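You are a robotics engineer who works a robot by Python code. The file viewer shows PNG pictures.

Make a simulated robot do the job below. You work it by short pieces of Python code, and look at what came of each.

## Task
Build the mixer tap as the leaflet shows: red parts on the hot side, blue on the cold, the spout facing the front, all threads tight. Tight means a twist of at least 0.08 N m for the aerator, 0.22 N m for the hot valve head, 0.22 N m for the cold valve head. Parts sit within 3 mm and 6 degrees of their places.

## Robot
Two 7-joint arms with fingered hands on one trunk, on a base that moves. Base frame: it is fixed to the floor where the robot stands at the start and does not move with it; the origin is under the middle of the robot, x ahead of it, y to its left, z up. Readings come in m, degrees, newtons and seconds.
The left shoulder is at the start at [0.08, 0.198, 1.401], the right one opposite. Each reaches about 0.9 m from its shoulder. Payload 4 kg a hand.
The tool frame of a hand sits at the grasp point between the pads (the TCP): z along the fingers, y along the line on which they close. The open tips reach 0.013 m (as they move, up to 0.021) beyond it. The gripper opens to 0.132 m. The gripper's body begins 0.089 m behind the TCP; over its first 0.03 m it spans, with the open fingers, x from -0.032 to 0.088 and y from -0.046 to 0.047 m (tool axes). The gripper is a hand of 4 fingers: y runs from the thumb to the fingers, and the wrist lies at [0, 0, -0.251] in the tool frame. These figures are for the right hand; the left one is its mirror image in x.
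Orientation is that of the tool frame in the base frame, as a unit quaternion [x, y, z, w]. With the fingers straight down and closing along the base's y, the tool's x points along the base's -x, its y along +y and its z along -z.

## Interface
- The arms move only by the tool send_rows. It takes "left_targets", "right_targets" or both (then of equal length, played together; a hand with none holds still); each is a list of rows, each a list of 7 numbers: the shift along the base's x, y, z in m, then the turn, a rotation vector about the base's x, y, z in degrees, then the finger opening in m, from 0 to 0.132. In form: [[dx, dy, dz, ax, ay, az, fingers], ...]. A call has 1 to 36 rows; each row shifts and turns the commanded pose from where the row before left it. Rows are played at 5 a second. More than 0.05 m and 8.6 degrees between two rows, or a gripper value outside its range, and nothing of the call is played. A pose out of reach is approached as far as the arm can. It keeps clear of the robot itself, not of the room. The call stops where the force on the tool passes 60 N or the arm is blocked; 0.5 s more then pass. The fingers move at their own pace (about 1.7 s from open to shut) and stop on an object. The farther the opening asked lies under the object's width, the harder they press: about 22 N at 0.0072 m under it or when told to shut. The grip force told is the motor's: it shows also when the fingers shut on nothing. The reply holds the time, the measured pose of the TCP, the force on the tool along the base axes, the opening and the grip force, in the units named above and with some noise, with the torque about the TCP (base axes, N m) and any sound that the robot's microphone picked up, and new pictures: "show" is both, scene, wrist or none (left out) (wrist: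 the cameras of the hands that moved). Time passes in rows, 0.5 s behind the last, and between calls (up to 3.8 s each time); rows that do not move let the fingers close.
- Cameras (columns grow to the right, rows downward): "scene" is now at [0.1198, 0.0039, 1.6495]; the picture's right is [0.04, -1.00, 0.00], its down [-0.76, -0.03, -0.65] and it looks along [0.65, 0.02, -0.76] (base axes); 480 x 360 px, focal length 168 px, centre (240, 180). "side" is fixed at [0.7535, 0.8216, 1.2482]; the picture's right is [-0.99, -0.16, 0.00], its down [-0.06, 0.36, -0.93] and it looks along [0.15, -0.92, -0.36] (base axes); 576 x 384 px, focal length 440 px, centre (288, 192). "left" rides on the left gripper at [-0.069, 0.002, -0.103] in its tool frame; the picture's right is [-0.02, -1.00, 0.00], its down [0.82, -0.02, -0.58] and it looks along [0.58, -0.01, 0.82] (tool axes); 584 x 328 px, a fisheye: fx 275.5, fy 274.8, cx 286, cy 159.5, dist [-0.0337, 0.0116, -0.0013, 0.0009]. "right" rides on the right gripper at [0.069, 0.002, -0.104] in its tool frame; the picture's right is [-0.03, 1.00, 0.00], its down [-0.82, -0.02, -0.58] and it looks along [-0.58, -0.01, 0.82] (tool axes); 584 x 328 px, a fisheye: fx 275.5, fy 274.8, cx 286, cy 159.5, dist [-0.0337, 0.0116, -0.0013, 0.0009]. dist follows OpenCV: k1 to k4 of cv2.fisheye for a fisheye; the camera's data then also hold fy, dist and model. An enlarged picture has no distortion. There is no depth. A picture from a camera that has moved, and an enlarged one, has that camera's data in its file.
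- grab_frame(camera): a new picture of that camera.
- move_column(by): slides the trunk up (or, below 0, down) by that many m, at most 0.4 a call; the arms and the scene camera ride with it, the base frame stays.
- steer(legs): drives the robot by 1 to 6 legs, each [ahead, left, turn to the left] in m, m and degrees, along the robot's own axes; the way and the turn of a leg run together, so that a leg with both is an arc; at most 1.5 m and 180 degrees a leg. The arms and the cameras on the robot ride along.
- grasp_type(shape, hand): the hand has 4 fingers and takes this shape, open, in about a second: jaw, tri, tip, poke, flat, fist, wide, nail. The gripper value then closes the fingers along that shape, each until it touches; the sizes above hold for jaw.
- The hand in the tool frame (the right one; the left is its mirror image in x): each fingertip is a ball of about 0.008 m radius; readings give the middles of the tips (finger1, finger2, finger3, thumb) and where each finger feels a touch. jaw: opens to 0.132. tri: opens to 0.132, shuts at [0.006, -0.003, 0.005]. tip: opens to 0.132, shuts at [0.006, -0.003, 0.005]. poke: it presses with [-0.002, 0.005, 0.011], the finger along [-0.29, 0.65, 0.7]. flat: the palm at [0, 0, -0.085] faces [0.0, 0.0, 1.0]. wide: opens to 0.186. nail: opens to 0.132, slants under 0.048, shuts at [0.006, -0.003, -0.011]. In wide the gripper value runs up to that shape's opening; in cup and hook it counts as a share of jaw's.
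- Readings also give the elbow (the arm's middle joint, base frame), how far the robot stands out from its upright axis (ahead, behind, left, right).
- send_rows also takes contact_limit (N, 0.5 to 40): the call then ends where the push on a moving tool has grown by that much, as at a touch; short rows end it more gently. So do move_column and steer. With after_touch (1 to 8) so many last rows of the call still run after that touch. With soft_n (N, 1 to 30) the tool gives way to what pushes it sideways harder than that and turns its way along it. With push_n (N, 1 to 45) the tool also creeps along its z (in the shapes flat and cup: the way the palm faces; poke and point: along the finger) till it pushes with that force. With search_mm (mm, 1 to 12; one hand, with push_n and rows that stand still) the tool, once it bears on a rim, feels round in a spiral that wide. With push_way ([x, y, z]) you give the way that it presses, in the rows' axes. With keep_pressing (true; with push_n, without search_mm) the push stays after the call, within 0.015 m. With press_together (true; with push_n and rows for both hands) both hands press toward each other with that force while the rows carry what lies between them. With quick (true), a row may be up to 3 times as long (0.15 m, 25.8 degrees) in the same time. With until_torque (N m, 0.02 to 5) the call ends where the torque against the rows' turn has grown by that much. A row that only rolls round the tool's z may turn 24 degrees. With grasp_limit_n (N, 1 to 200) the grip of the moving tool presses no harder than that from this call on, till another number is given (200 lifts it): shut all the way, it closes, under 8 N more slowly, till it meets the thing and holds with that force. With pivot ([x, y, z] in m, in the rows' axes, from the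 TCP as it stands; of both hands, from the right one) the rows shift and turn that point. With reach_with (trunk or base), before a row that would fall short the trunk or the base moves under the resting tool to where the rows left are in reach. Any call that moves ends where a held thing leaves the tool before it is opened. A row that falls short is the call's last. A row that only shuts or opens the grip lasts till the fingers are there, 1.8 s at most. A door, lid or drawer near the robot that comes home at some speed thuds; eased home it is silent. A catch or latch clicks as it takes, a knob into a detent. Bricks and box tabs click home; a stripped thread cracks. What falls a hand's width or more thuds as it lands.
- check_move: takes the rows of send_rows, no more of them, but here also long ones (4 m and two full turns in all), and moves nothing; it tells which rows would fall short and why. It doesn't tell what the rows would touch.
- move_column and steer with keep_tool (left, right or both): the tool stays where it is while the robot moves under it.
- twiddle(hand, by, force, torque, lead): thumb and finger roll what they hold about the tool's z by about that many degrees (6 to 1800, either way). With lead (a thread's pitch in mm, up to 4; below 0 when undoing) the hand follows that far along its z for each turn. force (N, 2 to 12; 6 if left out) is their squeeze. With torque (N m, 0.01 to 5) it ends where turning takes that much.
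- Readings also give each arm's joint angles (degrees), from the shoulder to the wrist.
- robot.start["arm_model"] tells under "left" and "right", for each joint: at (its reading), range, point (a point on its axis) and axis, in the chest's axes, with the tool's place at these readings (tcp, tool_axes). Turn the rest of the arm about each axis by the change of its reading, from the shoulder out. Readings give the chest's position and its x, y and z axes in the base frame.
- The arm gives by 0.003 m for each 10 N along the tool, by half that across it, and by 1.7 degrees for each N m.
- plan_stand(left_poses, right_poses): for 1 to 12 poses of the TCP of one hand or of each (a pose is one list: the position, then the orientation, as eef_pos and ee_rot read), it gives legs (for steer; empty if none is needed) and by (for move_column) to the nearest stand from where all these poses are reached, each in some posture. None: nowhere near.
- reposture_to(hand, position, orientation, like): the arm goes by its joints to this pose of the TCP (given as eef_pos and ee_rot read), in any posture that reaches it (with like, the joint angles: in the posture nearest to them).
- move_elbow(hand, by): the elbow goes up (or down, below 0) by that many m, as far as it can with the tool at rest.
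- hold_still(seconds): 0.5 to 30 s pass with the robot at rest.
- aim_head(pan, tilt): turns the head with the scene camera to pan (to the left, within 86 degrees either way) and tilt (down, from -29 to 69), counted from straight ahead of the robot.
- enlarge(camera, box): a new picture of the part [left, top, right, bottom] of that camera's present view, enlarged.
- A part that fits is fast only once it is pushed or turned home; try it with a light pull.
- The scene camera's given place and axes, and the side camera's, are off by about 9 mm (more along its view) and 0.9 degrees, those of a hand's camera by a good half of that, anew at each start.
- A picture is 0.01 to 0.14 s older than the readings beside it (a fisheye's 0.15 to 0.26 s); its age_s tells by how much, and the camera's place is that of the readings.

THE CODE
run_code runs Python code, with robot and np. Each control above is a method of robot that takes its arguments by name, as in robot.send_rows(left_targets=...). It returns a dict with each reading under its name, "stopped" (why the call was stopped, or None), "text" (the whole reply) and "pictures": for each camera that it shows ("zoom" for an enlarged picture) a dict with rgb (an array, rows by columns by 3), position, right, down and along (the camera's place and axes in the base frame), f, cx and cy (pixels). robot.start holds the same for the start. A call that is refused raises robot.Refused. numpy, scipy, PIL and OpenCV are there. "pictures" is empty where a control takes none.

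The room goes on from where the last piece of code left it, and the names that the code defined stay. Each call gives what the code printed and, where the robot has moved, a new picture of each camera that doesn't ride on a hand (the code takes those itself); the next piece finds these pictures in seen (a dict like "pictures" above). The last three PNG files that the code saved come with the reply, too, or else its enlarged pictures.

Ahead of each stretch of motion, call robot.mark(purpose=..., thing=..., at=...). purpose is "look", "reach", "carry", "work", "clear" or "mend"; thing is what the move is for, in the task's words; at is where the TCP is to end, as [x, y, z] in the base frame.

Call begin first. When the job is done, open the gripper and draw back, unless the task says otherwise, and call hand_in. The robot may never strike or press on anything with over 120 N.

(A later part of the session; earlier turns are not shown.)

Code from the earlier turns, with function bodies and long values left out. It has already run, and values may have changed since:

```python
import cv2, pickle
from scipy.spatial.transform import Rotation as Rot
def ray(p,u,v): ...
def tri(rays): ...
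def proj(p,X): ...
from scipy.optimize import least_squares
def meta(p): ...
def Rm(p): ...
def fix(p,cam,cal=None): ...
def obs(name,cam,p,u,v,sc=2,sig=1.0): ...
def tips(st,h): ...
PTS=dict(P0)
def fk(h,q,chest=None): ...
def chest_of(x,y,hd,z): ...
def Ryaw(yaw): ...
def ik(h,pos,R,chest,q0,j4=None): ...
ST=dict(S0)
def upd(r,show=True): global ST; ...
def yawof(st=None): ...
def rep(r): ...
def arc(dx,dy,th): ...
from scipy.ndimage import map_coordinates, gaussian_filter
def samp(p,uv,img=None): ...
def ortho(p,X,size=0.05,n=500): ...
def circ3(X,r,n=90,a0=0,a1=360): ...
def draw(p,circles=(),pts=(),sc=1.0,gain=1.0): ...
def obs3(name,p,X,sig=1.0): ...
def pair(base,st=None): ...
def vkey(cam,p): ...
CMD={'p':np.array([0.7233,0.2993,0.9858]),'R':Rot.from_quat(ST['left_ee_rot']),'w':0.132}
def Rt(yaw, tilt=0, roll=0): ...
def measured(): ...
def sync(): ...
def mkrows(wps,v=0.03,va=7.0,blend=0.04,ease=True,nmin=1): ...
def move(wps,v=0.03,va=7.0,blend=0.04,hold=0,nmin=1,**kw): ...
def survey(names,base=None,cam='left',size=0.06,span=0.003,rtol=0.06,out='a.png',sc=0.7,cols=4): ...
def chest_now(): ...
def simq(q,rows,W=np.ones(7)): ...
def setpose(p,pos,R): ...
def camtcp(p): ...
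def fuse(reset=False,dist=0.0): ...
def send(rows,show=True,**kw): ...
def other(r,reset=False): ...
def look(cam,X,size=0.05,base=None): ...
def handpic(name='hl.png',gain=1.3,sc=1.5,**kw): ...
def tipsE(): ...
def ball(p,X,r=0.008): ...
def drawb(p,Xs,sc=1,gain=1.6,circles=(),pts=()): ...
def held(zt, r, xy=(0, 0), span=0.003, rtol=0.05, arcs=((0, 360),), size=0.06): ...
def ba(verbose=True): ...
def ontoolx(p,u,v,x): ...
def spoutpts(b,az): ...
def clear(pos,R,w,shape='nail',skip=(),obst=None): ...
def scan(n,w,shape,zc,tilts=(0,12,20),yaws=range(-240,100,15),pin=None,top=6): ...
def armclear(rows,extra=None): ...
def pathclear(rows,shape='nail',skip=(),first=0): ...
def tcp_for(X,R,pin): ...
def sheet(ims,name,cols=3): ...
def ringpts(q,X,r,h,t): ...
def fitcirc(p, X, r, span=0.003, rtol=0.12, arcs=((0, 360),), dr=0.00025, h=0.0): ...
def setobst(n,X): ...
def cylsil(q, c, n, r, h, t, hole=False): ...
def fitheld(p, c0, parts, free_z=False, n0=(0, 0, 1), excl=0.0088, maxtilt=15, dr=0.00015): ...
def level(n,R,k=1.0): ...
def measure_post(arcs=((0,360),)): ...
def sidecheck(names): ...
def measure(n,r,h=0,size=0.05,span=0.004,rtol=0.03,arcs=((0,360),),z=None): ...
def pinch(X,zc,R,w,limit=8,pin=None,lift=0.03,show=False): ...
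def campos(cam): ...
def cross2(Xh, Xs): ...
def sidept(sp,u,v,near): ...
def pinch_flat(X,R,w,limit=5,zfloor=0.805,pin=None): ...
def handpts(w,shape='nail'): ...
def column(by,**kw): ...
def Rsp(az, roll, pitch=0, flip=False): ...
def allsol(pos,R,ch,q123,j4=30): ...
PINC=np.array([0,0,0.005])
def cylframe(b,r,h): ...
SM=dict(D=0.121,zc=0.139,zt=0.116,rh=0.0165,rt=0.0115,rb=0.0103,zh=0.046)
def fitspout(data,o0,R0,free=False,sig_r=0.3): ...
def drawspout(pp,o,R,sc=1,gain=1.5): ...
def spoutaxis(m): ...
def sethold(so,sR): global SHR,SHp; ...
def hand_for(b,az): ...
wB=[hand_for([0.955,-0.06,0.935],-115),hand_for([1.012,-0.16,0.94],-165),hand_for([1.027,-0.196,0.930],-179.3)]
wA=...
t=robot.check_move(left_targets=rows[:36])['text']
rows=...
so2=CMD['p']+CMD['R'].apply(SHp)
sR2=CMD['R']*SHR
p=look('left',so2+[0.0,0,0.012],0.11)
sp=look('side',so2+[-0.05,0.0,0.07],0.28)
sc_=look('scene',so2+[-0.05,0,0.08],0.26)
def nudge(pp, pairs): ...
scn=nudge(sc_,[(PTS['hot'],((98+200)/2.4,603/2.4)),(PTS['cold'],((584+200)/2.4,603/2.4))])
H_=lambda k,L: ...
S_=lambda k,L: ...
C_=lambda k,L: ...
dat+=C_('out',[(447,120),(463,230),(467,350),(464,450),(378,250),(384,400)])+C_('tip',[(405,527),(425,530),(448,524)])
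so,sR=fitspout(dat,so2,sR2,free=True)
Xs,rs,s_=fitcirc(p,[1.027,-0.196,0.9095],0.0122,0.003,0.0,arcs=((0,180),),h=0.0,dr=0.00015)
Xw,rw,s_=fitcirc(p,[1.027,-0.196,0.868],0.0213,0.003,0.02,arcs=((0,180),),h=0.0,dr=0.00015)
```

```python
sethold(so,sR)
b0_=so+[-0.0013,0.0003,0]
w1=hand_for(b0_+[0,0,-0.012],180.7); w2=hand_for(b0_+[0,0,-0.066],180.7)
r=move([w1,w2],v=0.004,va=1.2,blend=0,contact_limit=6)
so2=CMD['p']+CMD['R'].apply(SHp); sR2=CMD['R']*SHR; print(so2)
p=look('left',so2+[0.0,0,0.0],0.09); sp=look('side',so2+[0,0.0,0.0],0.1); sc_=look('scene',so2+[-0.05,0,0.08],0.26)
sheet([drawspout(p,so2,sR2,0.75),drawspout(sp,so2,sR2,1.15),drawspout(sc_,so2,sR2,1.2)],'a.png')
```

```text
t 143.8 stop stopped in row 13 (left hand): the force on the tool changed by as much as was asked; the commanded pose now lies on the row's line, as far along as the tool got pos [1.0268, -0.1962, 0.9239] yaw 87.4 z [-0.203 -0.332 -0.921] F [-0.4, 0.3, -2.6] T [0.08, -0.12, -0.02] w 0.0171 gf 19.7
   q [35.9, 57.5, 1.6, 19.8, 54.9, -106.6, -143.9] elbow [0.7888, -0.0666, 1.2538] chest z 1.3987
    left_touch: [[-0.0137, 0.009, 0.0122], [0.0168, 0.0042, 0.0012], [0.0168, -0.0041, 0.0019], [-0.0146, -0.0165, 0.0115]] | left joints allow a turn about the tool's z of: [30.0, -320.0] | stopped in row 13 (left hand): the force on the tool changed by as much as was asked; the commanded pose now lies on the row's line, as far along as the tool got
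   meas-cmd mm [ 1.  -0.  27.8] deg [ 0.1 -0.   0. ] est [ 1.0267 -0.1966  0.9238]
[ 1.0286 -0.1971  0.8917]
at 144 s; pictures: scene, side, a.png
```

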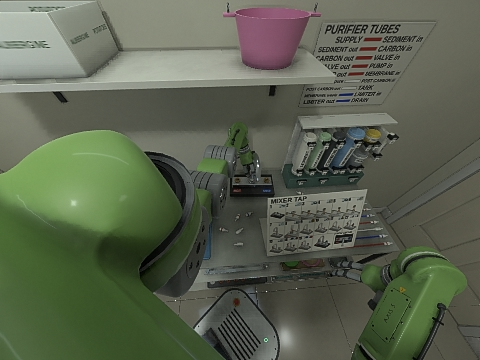

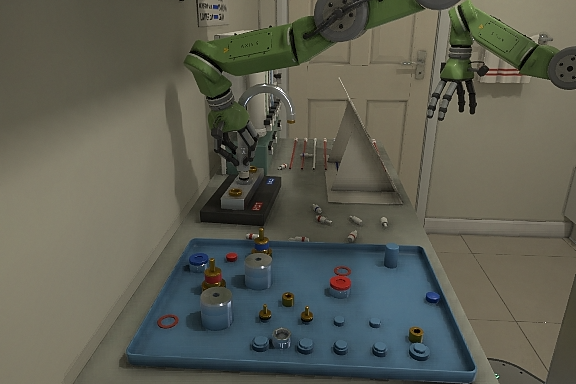

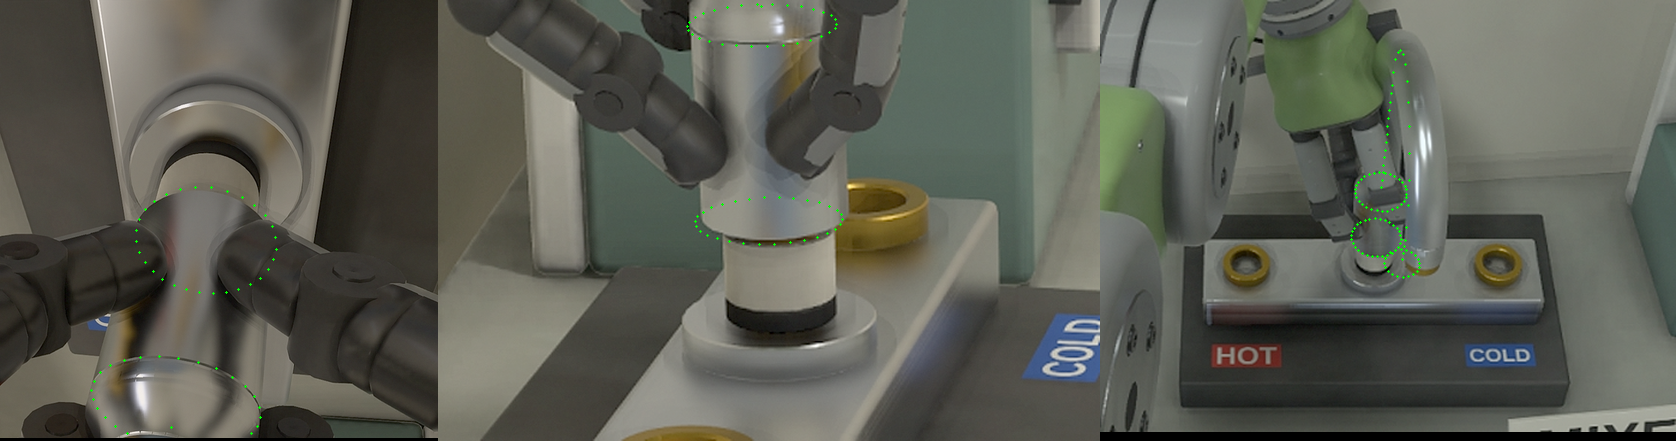

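```python
def brass(pp,near,rad=60):
    q=fix(pp,pp['cam']); u0,v0=proj(q,near)[0]; im=pp['rgb'].astype(float); yy,xx=np.mgrid[:im.shape[0],:im.shape[1]]
    m=(im[...,0]>1.9*im[...,2]+8)&(im[...,1]>1.45*im[...,2]+5)&(np.hypot(xx-u0,yy-v0)<rad)
    n,lab,st,cen=cv2.connectedComponentsWithStats(m.astype(np.uint8)); k=1+np.argmin(np.hypot(cen[1:,0]-u0,cen[1:,1]-v0)+1000*(st[1:,4]<12)); x,y,w,h,_=st[k]
    return x+w/2,y+h,w
def outlet(near):
    s1_=look('side',near,0.08); c1_=look('scene',near+[0.03,0,-0.02],0.12); c2_=look('scene',PTS['post']-[0,0,0.045],0.2)
    u,v,w=brass(s1_,near); u2,v2,w2=brass(c1_,near,90)
    Xh,_,_=fitcirc(c2_,PTS['hot'],0.016,0.003,0,h=0.007); Xc,_,_=fitcirc(c2_,PTS['cold'],0.016,0.003,0,h=0.007); off=(Xh+Xc-PTS['hot']-PTS['cold'])/2
    X,e=tri([ray(fix(s1_,'side'),u,v-w/2*0.22),ray(fix(c1_,'scene'),u2,v2-w2/2*0.76)]); X=X-off*[0,1,0]
    a=np.degrees(np.arctan2(X[1]-PTS['post'][1],X[0]-PTS['post'][0]))%360
    print('outlet',X,'miss %.1f'%(e[0]*2000),'scene off',np.round(off*1000,1),'az %.1f'%a,'reach %.4f'%np.linalg.norm((X-PTS['post'])[:2]))
    return X,a,[draw(s1_,[(X,0.0097)],[],0.8,1.4),draw(c1_,[(X,0.0097)],[],0.85,1.4)]
Xo,a_,ims=outlet(so2+[-0.119,-0.012,0.12])
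sheet(ims,'a.png')
```

```text
outlet [ 0.9093 -0.2095  1.0125] miss 0.4 scene off [-1.   0.1  0. ] az 186.7 reach 0.1181
at 144 s; pictures: a.png
```

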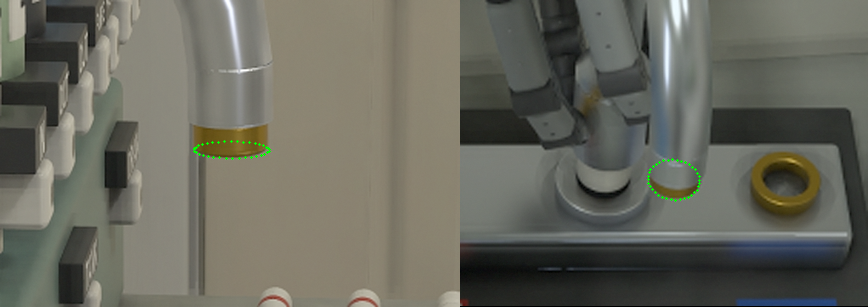

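```python
def orbit(c,deg,dz=0.0,n=None,w=0.0):
    n=n or int(np.ceil(abs(deg)/6)); rows=[]; p=CMD['p'].copy(); c=np.array([c[0],c[1],0.]); Rz=Rot.from_euler('z',deg/n,degrees=True)
    for i in range(n):
        p2=c+Rz.apply(p-c)+[0,0,dz/n]; rows.append([float(x) for x in p2-p]+[0,0,deg/n,w]); p=p2
    return rows
r=send(orbit(so2,-6,0,3))
Xo,a_,ims=outlet(Xo+[0,0.012,0])
robot.mark(purpose='work',thing='press the spout home',at=list(CMD['p']-[0,0,0.024]))
z0=CMD['p'][2]
r=robot.move_column(by=-0.026,contact_limit=12); other(r,True); print('went down',z0-CMD['p'][2])
so2=CMD['p']+CMD['R'].apply(SHp); sp=look('side',so2+[0,0.0,0.01],0.1)
Xo,a_,ims=outlet(Xo+[0,0,CMD['p'][2]-z0])
sheet(ims+[draw(sp,[],[],1.0,1.4)],'a.png')
```

```text
t 144.6 stop None pos [1.0252, -0.1971, 0.9254] yaw 83.2 z [-0.224 -0.314 -0.923] F [0.7, 1.5, -3.4] T [0.04, -0.1, 0.03] w 0.0171 gf 20.1
   q [35.5, 65.4, -7.6, 18.0, 53.1, -104.3, -149.5] elbow [0.7955, -0.0672, 1.2679] chest z 1.3987
    left_touch: [[-0.0144, 0.0097, 0.0133], [0.0166, 0.004, 0.0016], [0.0166, -0.0036, 0.0014], [-0.0144, -0.0171, 0.0115]] | left joints allow a turn about the tool's z of: [20.0, -320.0]
   meas-cmd mm [-1.7 -0.7  1.5] deg [ 0.2 -0.2  1.9] est [ 1.0259 -0.1967  0.9246]
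outlet [ 0.9077 -0.2026  1.0133] miss 0.2 scene off [-1.   0.1  0. ] az 183.3 reach 0.1191
t 146.9 stop None pos [1.0247, -0.1962, 0.9027] yaw 83.2 z [-0.224 -0.309 -0.924] F [-3.2, 0.9, 4.5] T [0.22, -0.13, 0.05] w 0.0132 gf 19.7
   q [35.4, 68.1, -11.7, 18.9, 52.4, -103.6, -149.8] elbow [0.7953, -0.0696, 1.2448] chest z 1.374
    left_touch: [[-0.0147, 0.0088, 0.0112], [0.0168, 0.0021, 0.0009], [0.0172, -0.0031, 0.0037], [-0.0199, -0.0105, 0.008]] | heard: snap
   meas-cmd mm [ -1.2   0.7 -21.6] est [ 1.0247 -0.1961  0.9029]
went down 0.021606569304948864
Traceback (most recent call last):
  File "code87", line 13, in <module>
    Xo,a_,ims=outlet(Xo+[0,0,CMD['p'][2]-z0])
              ~~~~~~^^^^^^^^^^^^^^^^^^^^^^^^^
  File "code86", line 9, in outlet
    u,v,w=brass(s1_,near); u2,v2,w2=brass(c1_,near,90)
                                    ~~~~~^^^^^^^^^^^^^
  File "code86", line 5, in brass
    n,lab,st,cen=cv2.connectedComponentsWithStats(m.astype(np.uint8)); k=1+np.argmin(np.hypot(cen[1:,0]-u0,cen[1:,1]-v0)+1000*(st[1:,4]<12)); x,y,w,h,_=st[k]
                                                                           ~~~~~~~~~^^^^^^^^^^^^^^^^^^^^^^^^^^^^^^^^^^^^^^^^^^^^^^^^^^^^^^^^
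ValueError: attempt to get argmin of an empty sequence
at 147 s; pictures: scene, side, 421_zoom.png, 423_zoom.png, 425_zoom.png
```

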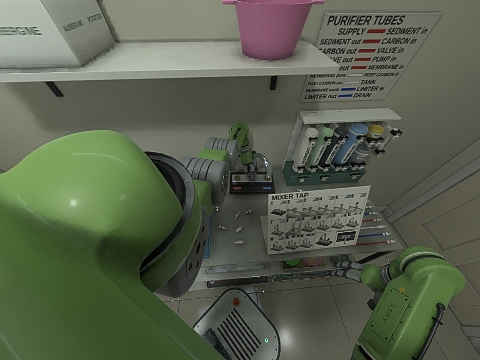

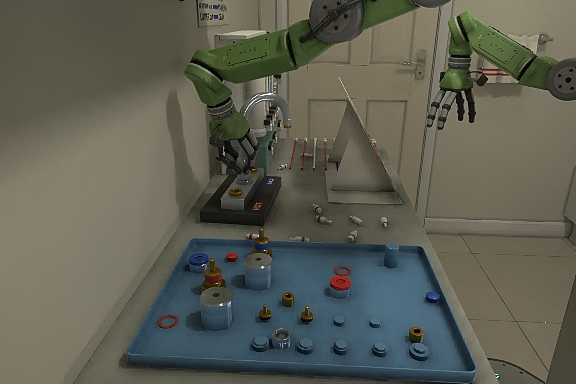

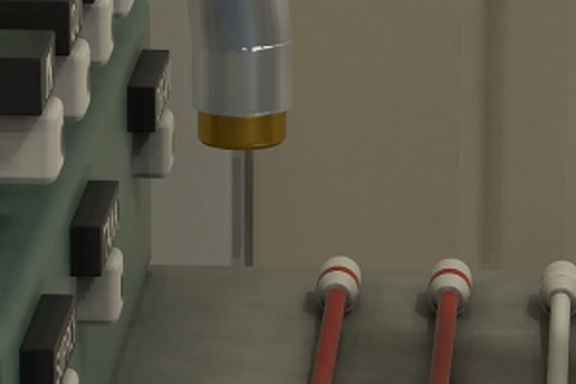

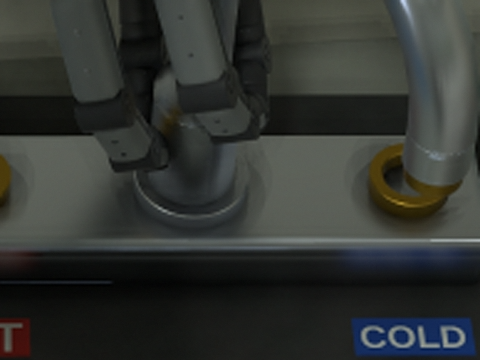

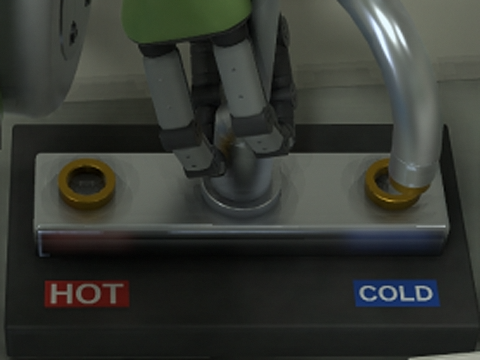

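```python
def brass(pp,near,rad=60):
    q=fix(pp,pp['cam']); u0,v0=proj(q,near)[0]; im=pp['rgb'].astype(float); yy,xx=np.mgrid[:im.shape[0],:im.shape[1]]
    m=(im[...,0]>1.9*im[...,2]+8)&(im[...,1]>1.45*im[...,2]+5)&(np.hypot(xx-u0,yy-v0)<rad)
    n,lab,st,cen=cv2.connectedComponentsWithStats(m.astype(np.uint8)); k=1+np.argmin(np.hypot(cen[1:,0]-u0,cen[1:,1]-v0)+1000*(st[1:,4]<12)); x,y,w,h,_=st[k]
    return x+w/2,y+h,w
c1_=look('scene',[0.97,-0.23,0.95],0.2); s1_=look('side',[0.97,-0.23,0.95],0.24)
P=PTS['post']; base_=np.array([P[0],P[1],0.8682])
ims=[]
u,v,w=brass(s1_,base_+[-0.097,-0.068,0.12],50); o,d=ray(fix(s1_,'side'),u,v-w/2*0.22)
ts=np.linspace(0.9,1.3,4000); Xr=o+ts[:,None]*d; k=np.argmin(np.abs(np.hypot(Xr[:,0]-P[0],Xr[:,1]-P[1])-0.119)+(Xr[:,1]>P[1])); print(Xr[k]); azs=np.degrees(np.arctan2(Xr[k,1]-P[1],Xr[k,0]-P[0]))%360; print(azs)
sRn=Rot.from_euler('z',azs,degrees=True)
sheet([drawspout(c1_,base_,sRn,1.5),drawspout(s1_,base_,sRn,1.4)],'a.png')
```

```text
[ 0.9265 -0.2601  0.9885]
212.73729645695553
at 147 s; pictures: a.png
```

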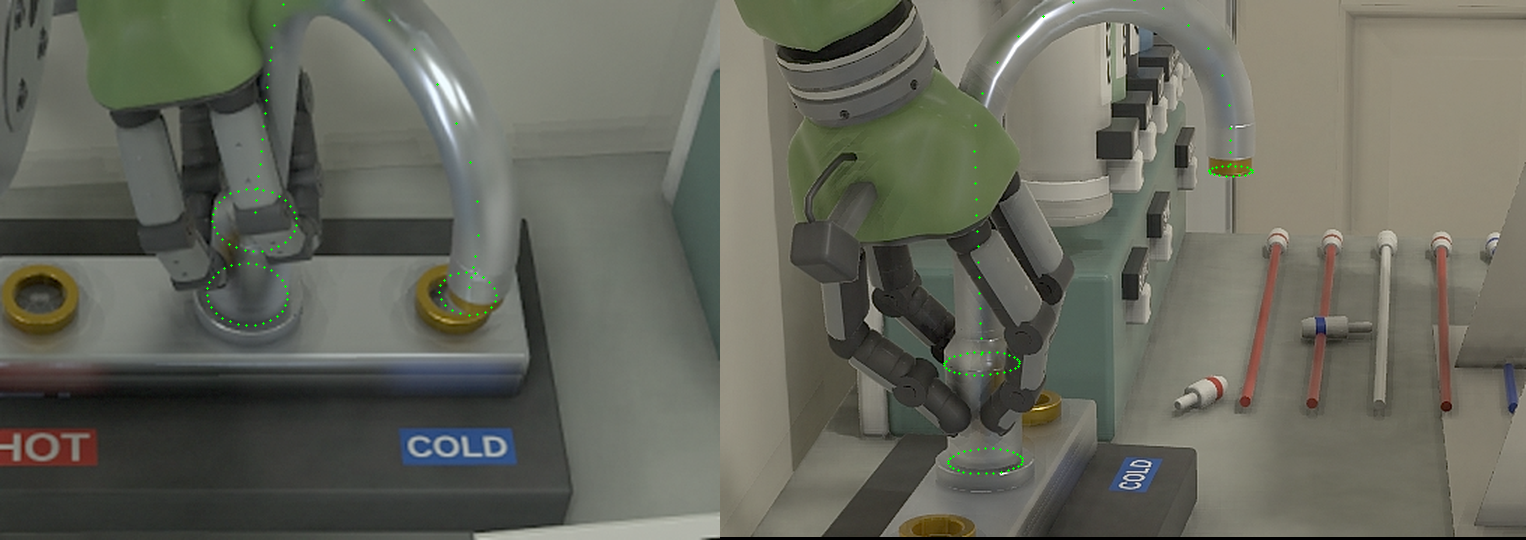

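```python
hubc=base_+[0.0003,-0.0005,0.028]
Ra=Rt(124,28); Ga=tcp_for(hubc,Ra,PINC)
robot.mark(purpose='mend',thing='swivel the spout to the front',at=list(Ga))
r=send([[0,0,0,0,0,0,0.042]],show=False)
r=move([(Ga,Ra,0.042)],v=0.01,va=7)
Xo,a_,ims=None,None,[]
def spoutaz(guess):
    near=base_+[0.119*np.cos(np.radians(guess)),0.119*np.sin(np.radians(guess)),0.12]
    c1_=look('scene',[0.96,-0.2,0.93],0.22); s1_=look('side',near,0.09)
    Xh,_,_=fitcirc(c1_,PTS['hot'],0.016,0.003,0,h=0.007); off=Xh-PTS['hot']
    # the tube's two edges just above the outlet, in the scene camera
    q=fix(c1_,'scene'); img=gaussian_filter(c1_['rgb'].astype(float),(0.7,0.7,0)); best=[]
    A=spoutaxis(SM)[330:450:6]
    for a in np.arange(guess-15,guess+15,0.2):
        Xs_=Rot.from_euler('z',a,degrees=True).apply(A)+base_+[0,off[1],0]; T=np.gradient(Xs_,axis=0); N=np.cross(T,Xs_-q['position']); N/=np.linalg.norm(N,axis=1)[:,None]; s=0
        for sg in(-1,1): s+=np.sqrt(np.linalg.norm(samp(c1_,proj(q,Xs_+sg*N*0.0102),img)-samp(c1_,proj(q,Xs_+sg*N*0.0118),img),axis=1)+1).mean()
        best.append((s,a))
    a=max(best)[1]; print('spout azimuth %.1f'%a,'off',np.round(off*1000,1))
    R_=Rot.from_euler('z',a,degrees=True); return a,[drawspout(c1_,base_+[0,off[1],0],R_,1.2),drawspout(s1_,base_,R_,1.0)]
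a_,ims=spoutaz(213)
r=send([[0,0,0,0,0,0,0.0]]*2,grasp_limit_n=10); print(ST['left_fingertips'])
a_,ims=spoutaz(a_)
sheet(ims,'a.png')
```

```text
t 152.3 stop None pos [1.0216, -0.1942, 0.8965] yaw 123.9 z [ 0.252 -0.401 -0.881] F [-0.6, -0.2, 0.2] T [0.03, -0.02, 0.0] w 0.0421 gf 0.0
   q [35.9, 22.3, 4.0, 76.6, 52.0, -100.8, -104.8] elbow [0.6529, -0.0455, 1.0878] chest z 1.3769
    left joints allow a turn about the tool's z of: [60.0, -290.0]
   meas-cmd mm [-3.9  0.1 -3.9] deg [-0.6  0.5 -0.4] est [ 1.0217 -0.1942  0.8967]
spout azimuth 214.2 off [-0.8 -0.2  0. ]
t 153.8 stop None pos [1.021, -0.1933, 0.8976] yaw 124.3 z [ 0.252 -0.398 -0.882] F [0.7, 0.0, 0.5] T [-0.03, 0.02, -0.04] w 0.018 gf 0.0
   q [35.8, 22.1, 4.1, 76.8, 51.8, -100.8, -104.2] elbow [0.6504, -0.0461, 1.0864] chest z 1.3769
    left_mean force: [0.45, 0.43, -0.01] | left_touch: [[-0.0139, 0.0051, 0.0075], [0.0135, 0.0078, 0.0036], [0.0147, -0.0182, 0.0028], [-0.0142, -0.0142, 0.0088]] | left joints allow a turn about the tool's z of: [60.0, -280.0]
   meas-cmd mm [-0.   0.4  0.7] deg [0.1 0.1 0.5] est [ 1.0217 -0.194   0.8971]
[[-0.0177, 0.0107, 0.0056], [0.0177, 0.0127, 0.0063], [0.018, -0.0231, 0.0051], [-0.018, -0.0199, 0.0049]]
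spout azimuth 214.2 off [-0.8 -0.3  0. ]
at 154 s; pictures: scene, side, a.png
```

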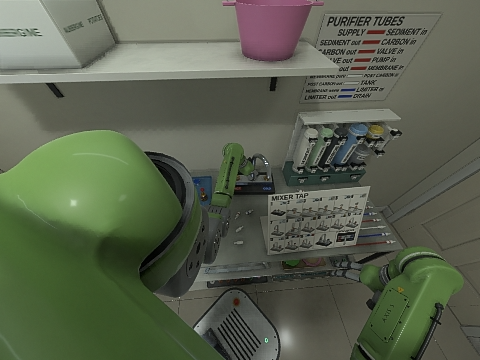

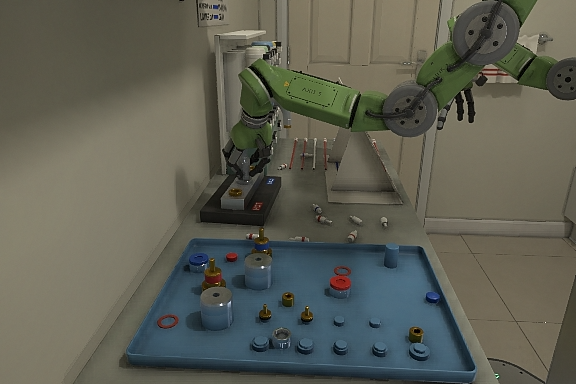

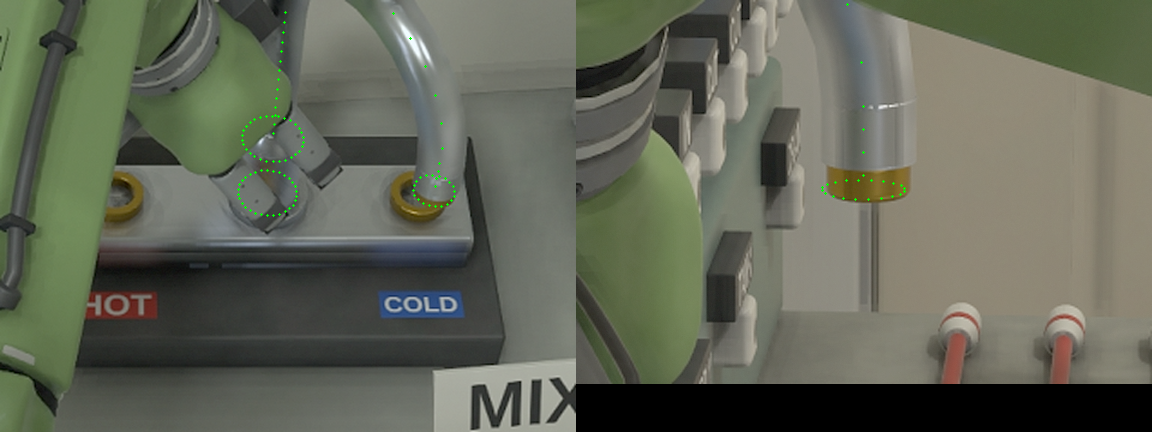

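```python
p0=CMD['p'].copy(); sh=[0.00225,0.0006,0,0,0,0,0.0]
CMD['p']=p0+[0.0045,0.0012,0]; rows=[sh,sh]+orbit([1.0275,-0.195],-30,0,8); CMD['p']=p0
print(robot.check_move(left_targets=rows)['text'][:150])
r=send(rows); print(ST['left_fingertips'])
a_,ims=spoutaz(190)
sheet(ims,'a.png')
```

```text
every row is in reach
left fingertips at the last pose, as now bent (base frame): [[1.016, -0.181, 0.884], [1.015, -0.213, 0.901], [1.051, -0.21, 0.90
t 156.2 stop None pos [1.0248, -0.1922, 0.8978] yaw 95.4 z [ 0.017 -0.456 -0.89 ] F [-6.6, 0.9, 3.3] T [0.47, 0.19, 0.4] w 0.0143 gf 10.2
   q [38.7, 36.8, 0.0, 58.3, 62.7, -110.4, -131.5] elbow [0.7154, -0.0424, 1.1297] chest z 1.3775
    left_touch: [[-0.0148, 0.0105, 0.0142], [0.0155, 0.0082, 0.0035], [0.0144, -0.0137, 0.0017], [-0.0184, -0.0109, 0.011]] | left joints allow a turn about the tool's z of: [40.0, -310.0]
   meas-cmd mm [-2.8 -0.1  0.5] deg [0.9 0.6 0.8] est [ 1.0265 -0.1924  0.8973]
[[-0.0178, 0.0113, 0.0057], [0.0181, 0.0118, 0.0064], [0.0176, -0.0176, 0.0044], [-0.0212, -0.0099, 0.0025]]
spout azimuth 203.4 off [-1.  -0.1  0. ]
at 156 s; pictures: scene, side, a.png
```

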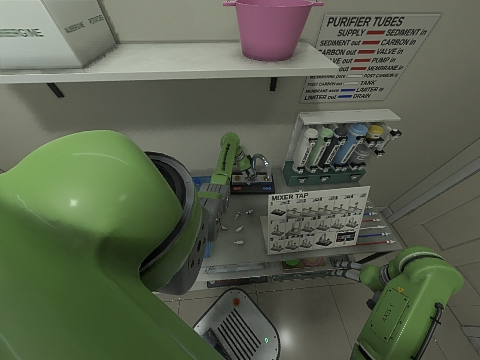

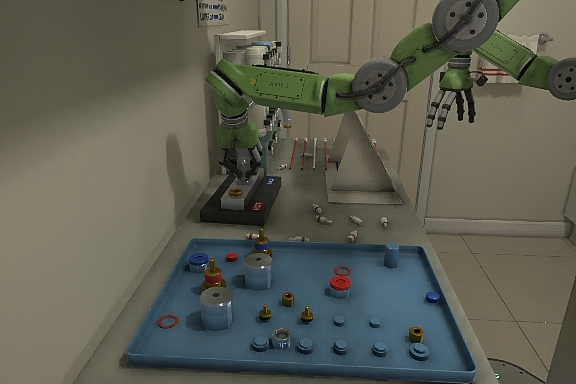

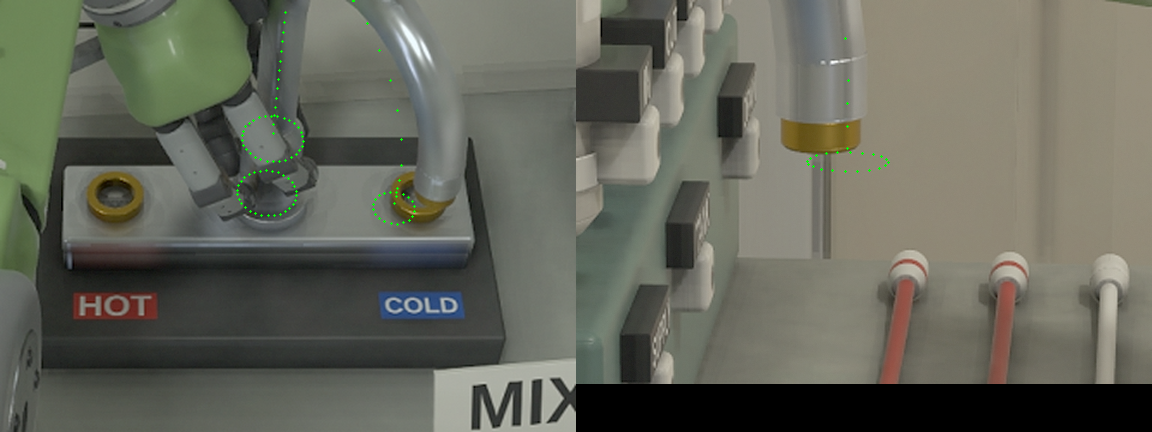

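```python
hubc=np.array([1.0265,-0.1952,0.8682+0.027])
Ra=Rt(126,28); Ga=tcp_for(hubc,Ra,PINC)
r=send([[0,0,0,0,0,0,0.04]],show=False)
fuse(True)
r=move([(Ga,Ra,0.04)],v=0.01,va=7)
r=send([[0,0,0,0,0,0,0.0]]*3,grasp_limit_n=200); print(ST['left_fingertips'])
def hub_from_tips():
    tp=tipsE(); c0=tp.mean(0)[:2]
    s=least_squares(lambda x:np.hypot(tp[:,0]-x[0],tp[:,1]-x[1])-x[2],[c0[0],c0[1],0.023]); print('hub by tips',s.x,'tcp axis',c0); return s.x[:2]
hc=hub_from_tips()
r=send(orbit(hc,-10,0,4)+[[0,0,0,0,0,0,0.0]]*2); print(ST['left_fingertips'])
a_,ims=spoutaz(208)
sheet(ims,'a.png')
```

```text
t 159.5 stop None pos [1.0252, -0.1938, 0.9004] yaw 124.5 z [ 0.286 -0.39  -0.875] F [-0.3, -0.2, -0.6] T [-0.01, 0.0, 0.03] w 0.0402 gf 0.0
   q [35.7, 21.0, 5.8, 76.7, 50.4, -98.7, -104.7] elbow [0.6514, -0.0466, 1.0846] chest z 1.3779
    left joints allow a turn about the tool's z of: [60.0, -280.0]
   meas-cmd mm [ 0.9 -0.6  1.2] deg [-0.4 -1.1 -1. ] est [ 1.0256 -0.1936  0.9002]
t 161.4 stop None pos [1.0249, -0.1943, 0.8999] yaw 124.3 z [ 0.279 -0.39  -0.878] F [-0.5, -1.6, -0.2] T [0.16, 0.26, -0.14] w 0.0141 gf 22.1
   q [35.6, 21.3, 5.7, 76.3, 50.5, -99.2, -104.6] elbow [0.6536, -0.0468, 1.0902] chest z 1.3779
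    left_mean force: [-0.12, -0.11, 0.1] | left_touch: [[-0.0139, 0.0138, 0.0131], [0.015, 0.0099, 0.003], [0.0156, -0.0091, 0.0027], [-0.0155, -0.0095, 0.0057]] | left joints allow a turn about the tool's z of: [60.0, -280.0]
   meas-cmd mm [-0.  -1.3 -0.4] deg [-0.  -0.1 -0.7] est [ 1.0256 -0.1941  0.9001]
[[-0.0179, 0.0157, 0.0042], [0.0182, 0.0129, 0.0049], [0.0175, -0.0135, 0.0046], [-0.0194, -0.0132, 0.0048]]
hub by tips [ 1.026  -0.1954  0.0212] tcp axis [ 1.0263 -0.1958]
t 162.8 stop None pos [1.0276, -0.1946, 0.9005] yaw 115.5 z [ 0.21  -0.421 -0.883] F [1.3, -3.9, 0.0] T [0.41, 0.26, 0.25] w 0.0134 gf 22.1
   q [36.8, 24.9, 5.0, 71.9, 54.9, -102.8, -112.7] elbow [0.6687, -0.0428, 1.0975] chest z 1.3776
    left_mean force: [0.9, -3.41, -0.1] | left_touch: [[-0.0135, 0.0153, 0.0119], [0.0155, 0.0083, 0.0026], [0.0151, -0.0097, 0.0008], [-0.017, -0.0097, 0.0088]] | left joints allow a turn about the tool's z of: [50.0, -290.0]
   meas-cmd mm [ 1.7 -1.2  0.7] deg [0.5 0.3 0.8] est [ 1.0263 -0.1944  0.9003]
[[-0.0182, 0.0172, 0.0063], [0.0184, 0.0109, 0.0042], [0.0184, -0.0106, 0.0044], [-0.0209, -0.0111, 0.0042]]
spout azimuth 214.4 off [-1.  -0.3  0. ]
at 163 s; pictures: scene, side, a.png
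```

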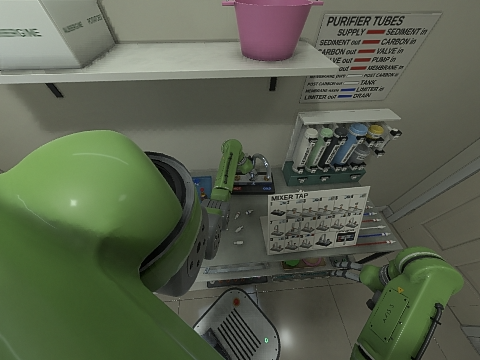

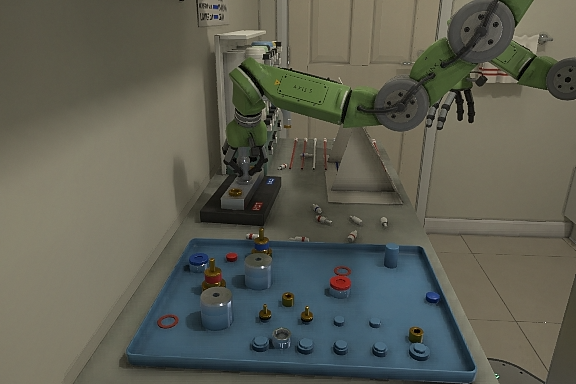

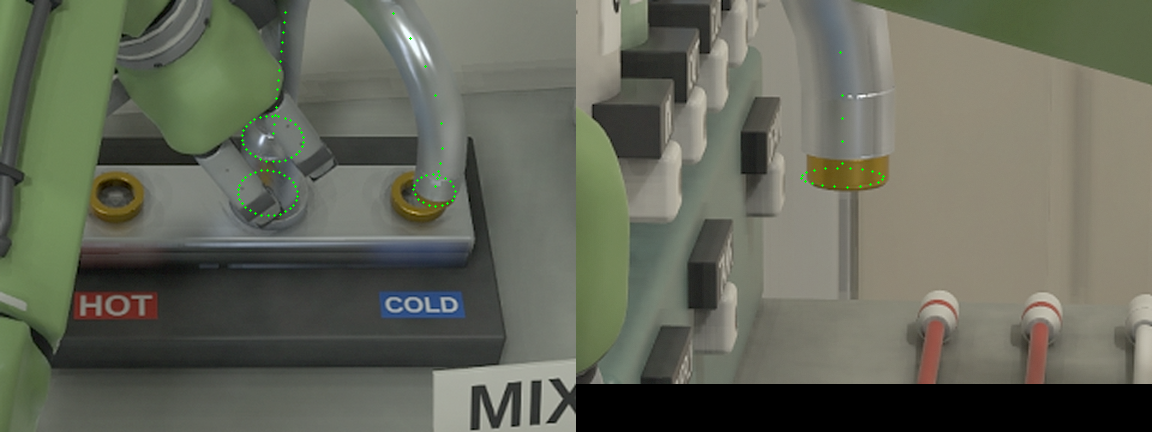

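```python
robot.mark(purpose='mend',thing='unseat the spout to set it facing the front',at=list(CMD['p']+[0,0,0.012]))
z0=CMD['p'][2]
r=send([[0,0,0.001,0,0,0,0.0]]*12,contact_limit=22); print(ST['left_fingertips'], CMD['p'][2]-z0)
a_,ims=spoutaz(208)
sheet(ims+[draw(look('side',base_+[0,0,0.01],0.08),[],[],1.0,1.4)],'a.png')
```

```text
t 165.7 stop None pos [1.0266, -0.1949, 0.9116] yaw 114.7 z [ 0.212 -0.432 -0.877] F [-2.9, -4.2, -2.7] T [0.22, 0.12, -0.02] w 0.0105 gf 22.0
   q [37.1, 24.2, 6.1, 73.2, 56.5, -104.8, -112.1] elbow [0.671, -0.0424, 1.0983] chest z 1.3777
    left_touch: [[-0.0144, 0.0142, 0.0122], -, -, [-0.0183, -0.0115, 0.0091]] | left joints allow a turn about the tool's z of: [60.0, -290.0] | heard: pop
   meas-cmd mm [ 0.3 -0.9 -0.6] deg [-0.4 -0.3 -0.4] est [ 1.0264 -0.1946  0.9121]
[[-0.0187, 0.0138, 0.0035], [0.0171, 0.0035, 0.0005], [0.0176, -0.0042, 0.0015], [-0.0191, -0.0079, 0.0033]] 0.011837177243586905
spout azimuth 216.0 off [-1.   0.1  0. ]
at 166 s; pictures: scene, side, a.png
```

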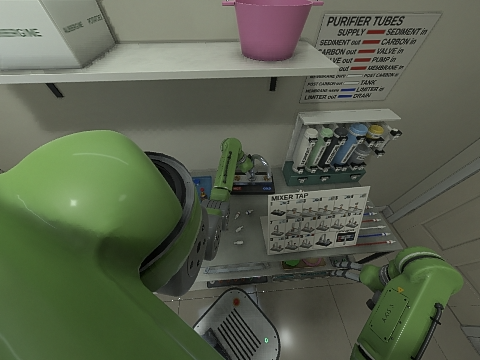

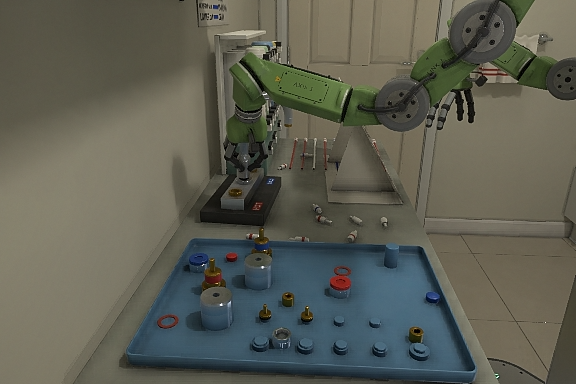

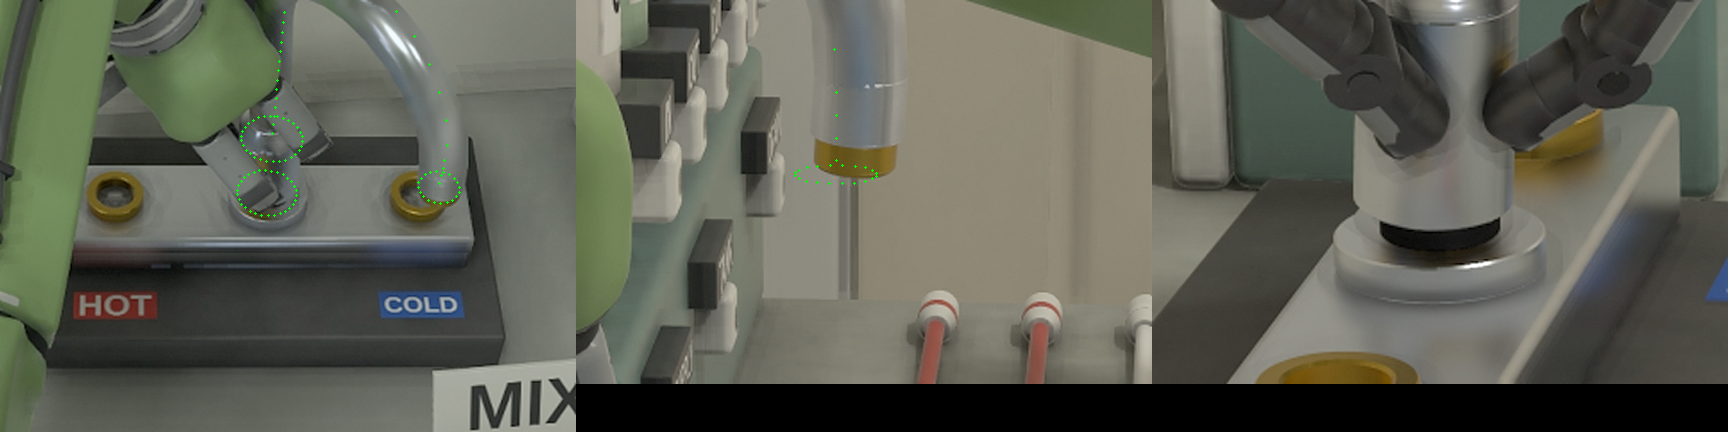

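```python
def spoutaz(guess,dz=0.0,span=15):
    b=base_+[0,0,dz]; near=b+[0.119*np.cos(np.radians(guess)),0.119*np.sin(np.radians(guess)),0.12]
    c1_=look('scene',[0.96,-0.2,0.93],0.22); s1_=look('side',near,0.09)
    Xh,_,sh=fitcirc(c1_,PTS['hot'],0.016,0.003,0,h=0.007); Xc,_,sc=fitcirc(c1_,PTS['cold'],0.016,0.003,0,h=0.007); off=Xh-PTS['hot'] if sh>sc else Xc-PTS['cold']
    q=fix(c1_,'scene'); img=gaussian_filter(c1_['rgb'].astype(float),(0.7,0.7,0)); best=[]
    A=spoutaxis(SM)[330:450:6]
    for a in np.arange(guess-span,guess+span,0.2):
        Xs_=Rot.from_euler('z',a,degrees=True).apply(A)+b+[0,off[1],0]; T=np.gradient(Xs_,axis=0); N=np.cross(T,Xs_-q['position']); N/=np.linalg.norm(N,axis=1)[:,None]; s=0
        for sg in(-1,1): s+=np.sqrt(np.linalg.norm(samp(c1_,proj(q,Xs_+sg*N*0.0102),img)-samp(c1_,proj(q,Xs_+sg*N*0.0118),img),axis=1)+1).mean()
        best.append((s,a))
    a=max(best)[1]; print('spout azimuth %.1f'%a,'off',np.round(off*1000,1))
    R_=Rot.from_euler('z',a,degrees=True); return a,[drawspout(c1_,b+[0,off[1],0],R_,1.1),drawspout(s1_,b,R_,0.9)]
hc=np.array([1.026,-0.1957])
p0=CMD['p'].copy(); CMD['p']=p0+[-0.0005,-0.0007,0]; rows=[[-0.0005,-0.0007,0,0,0,0,0.0]]+orbit(hc,-30,0,8); CMD['p']=p0
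r=send(rows); print(ST['left_fingertips'])
a_,ims=spoutaz(192,0.004,25)
sheet(ims+[draw(look('side',base_+[0,0,0.02],0.09),[],[],0.9,1.4)],'a.png')
```

```text
t 167.9 stop None pos [1.0267, -0.1947, 0.9119] yaw 84.8 z [-0.033 -0.482 -0.875] F [-0.9, -2.4, -0.5] T [0.24, 0.08, 0.08] w 0.0101 gf 22.3
   q [39.3, 39.1, 1.2, 55.0, 66.9, -114.5, -139.2] elbow [0.7252, -0.0393, 1.1422] chest z 1.3786
    left_touch: [[-0.0153, 0.0135, 0.0121], -, -, [-0.0185, -0.0109, 0.0086]] | left joints allow a turn about the tool's z of: [30.0, -320.0]
   meas-cmd mm [ 0.7  0.6 -0.9] deg [-0.4 -0.  -0.1] est [ 1.0263 -0.1951  0.9119]
[[-0.0187, 0.0138, 0.0035], [0.0171, 0.0035, 0.0005], [0.0176, -0.0042, 0.0015], [-0.0201, -0.0073, 0.0039]]
spout azimuth 174.8 off [-0.9  0.1  0. ]
at 168 s; pictures: scene, side, a.png
```

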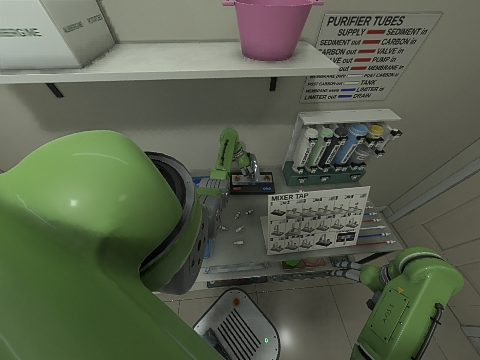

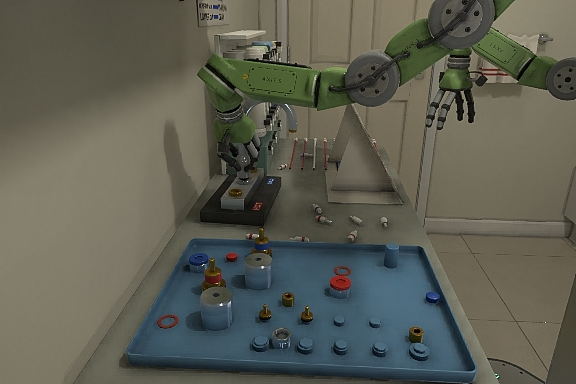

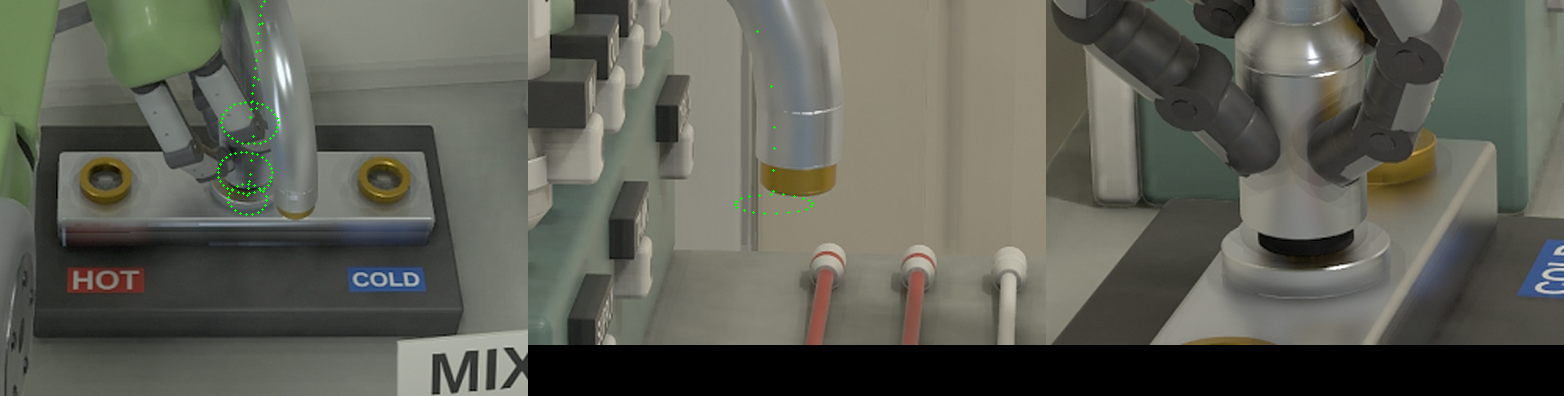

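```python
def outlet(near,out=True):
    s1_=look('side',near,0.08); c2_=look('scene',[0.96,-0.2,0.93],0.2)
    u,v,w=brass(s1_,near); u2,v2,w2=brass(c2_,near,45)
    Xh,_,sh=fitcirc(c2_,PTS['hot'],0.016,0.003,0,h=0.007); Xc,_,sc=fitcirc(c2_,PTS['cold'],0.016,0.003,0,h=0.007); off=Xh-PTS['hot'] if sh>sc else Xc-PTS['cold']
    rp=0.0097/np.linalg.norm(near-c2_['position'])*c2_['f']
    X,e=tri([ray(fix(s1_,'side'),u,v-w/2*0.22),ray(fix(c2_,'scene'),u2,v2-rp*0.78)]); Xd=X.copy(); X=X-off*[0,1,0]
    a=np.degrees(np.arctan2(X[1]-PTS['post'][1],X[0]-PTS['post'][0]))%360
    print('outlet',X,'miss %.1f'%(e[0]*2000),'scene off',np.round(off*1000,1),'az %.1f'%a,'reach %.4f'%np.linalg.norm((X-PTS['post'])[:2]))
    return X,a,[draw(s1_,[(X,0.0097)],[],0.8,1.4),draw(c2_,[(Xd,0.0097)],[],1.0,1.4)]
Xo,a_,ims=outlet(np.array([0.905,-0.21,0.989]))
if 183<a_<190:
    r=send(orbit(hc,180.7-a_,0,3))
    Xo,a_,ims=outlet(np.array([0.905,-0.198,0.989]))
sheet(ims,'a.png')
```

```text
outlet [ 0.9059 -0.2092  0.9912] miss 0.9 scene off [-0.9  0.1  0. ] az 186.4 reach 0.1214
t 168.8 stop None pos [1.0265, -0.1947, 0.9116] yaw 79.4 z [-0.08  -0.473 -0.878] F [0.1, 0.3, -1.7] T [0.13, -0.05, 0.04] w 0.01 gf 21.8
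   q [39.1, 42.9, -0.3, 50.4, 67.1, -115.7, -144.2] elbow [0.7419, -0.0423, 1.1545] chest z 1.3772
    left_touch: [[-0.0149, 0.0135, 0.0124], -, -, [-0.0178, -0.0113, 0.0094]] | left joints allow a turn about the tool's z of: [20.0, -330.0]
   meas-cmd mm [ 0.1  0.2 -0.3] deg [0.2 0.1 0.2] est [ 1.0263 -0.1951  0.9119]
outlet [ 0.905  -0.1962  0.9908] miss 0.8 scene off [-1.   0.2  0. ] az 180.2 reach 0.1217
at 169 s; pictures: scene, side, a.png
```

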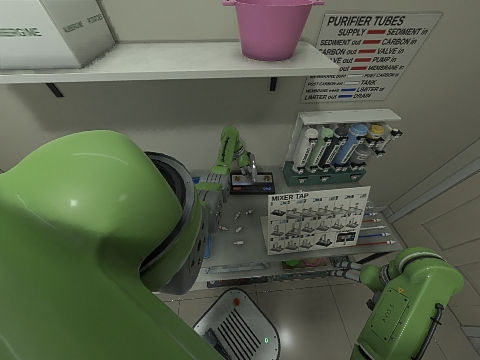

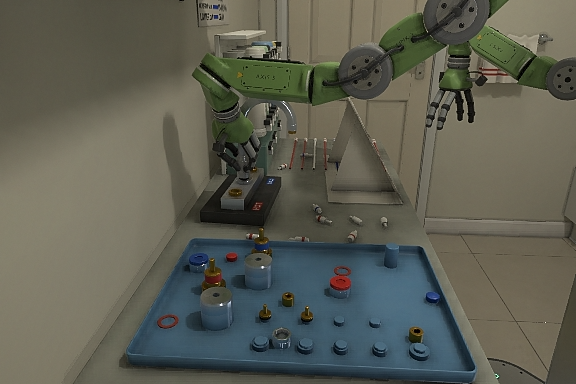

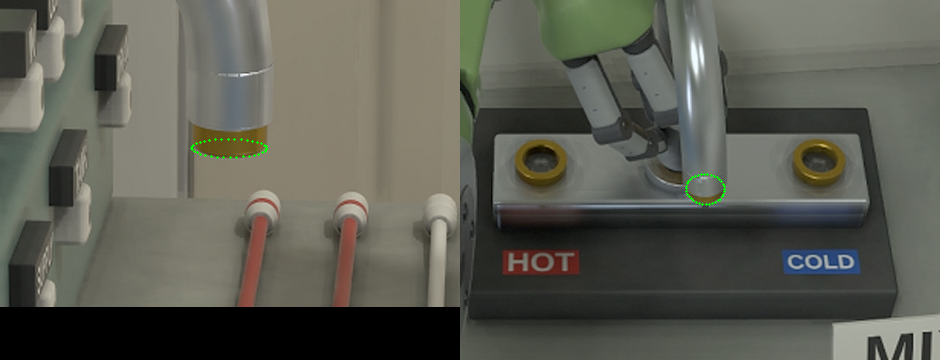

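```python
robot.mark(purpose='work',thing='press the spout home',at=[1.026,-0.193,0.935])
r=send([[0,0,0,0,0,0,0.036]],show=False)
Gc=tcp_for([1.0262,-0.1957,0.9385],CMD['R'],PINC)
r=move([(Gc,None,0.036)],v=0.012,show=False)
r=send([[0,0,0,0,0,0,0.012]]); print(ST['left_fingertips'])
Xo,a_,ims=outlet(np.array([0.905,-0.198,0.987]))
sheet(ims+[draw(look('side',base_+[0,0,0.03],0.1),[],[],0.95,1.4),draw(look('left',base_+[0,0,0.04],0.09),[],[],0.62,1.4)],'a.png',4)
```

```text
t 172.7 stop None pos [1.0269, -0.1936, 0.9439] yaw 79.4 z [-0.084 -0.475 -0.876] F [-0.4, 0.4, -0.7] T [-0.01, 0.01, 0.01] w 0.0123 gf 0.1
   q [39.4, 41.2, 3.7, 53.5, 71.8, -123.0, -137.7] elbow [0.7393, -0.0401, 1.1576] chest z 1.3777
    left_mean force: [-0.53, 0.16, -0.13] | left joints allow a turn about the tool's z of: [30.0, -320.0]
   meas-cmd mm [ 0.2 -0.2  1.1] deg [-0.   0.1 -0.1] est [ 1.0267 -0.1934  0.9433]
[[-0.0178, 0.0145, 0.0048], [0.0188, 0.0139, 0.006], [0.0179, -0.0131, 0.0054], [-0.0185, -0.013, 0.0053]]
outlet [ 0.8995 -0.1927  0.9778] miss 2.1 scene off [-0.9 -0.   0. ] az 178.6 reach 0.1271
at 173 s; pictures: scene, side, a.png
```

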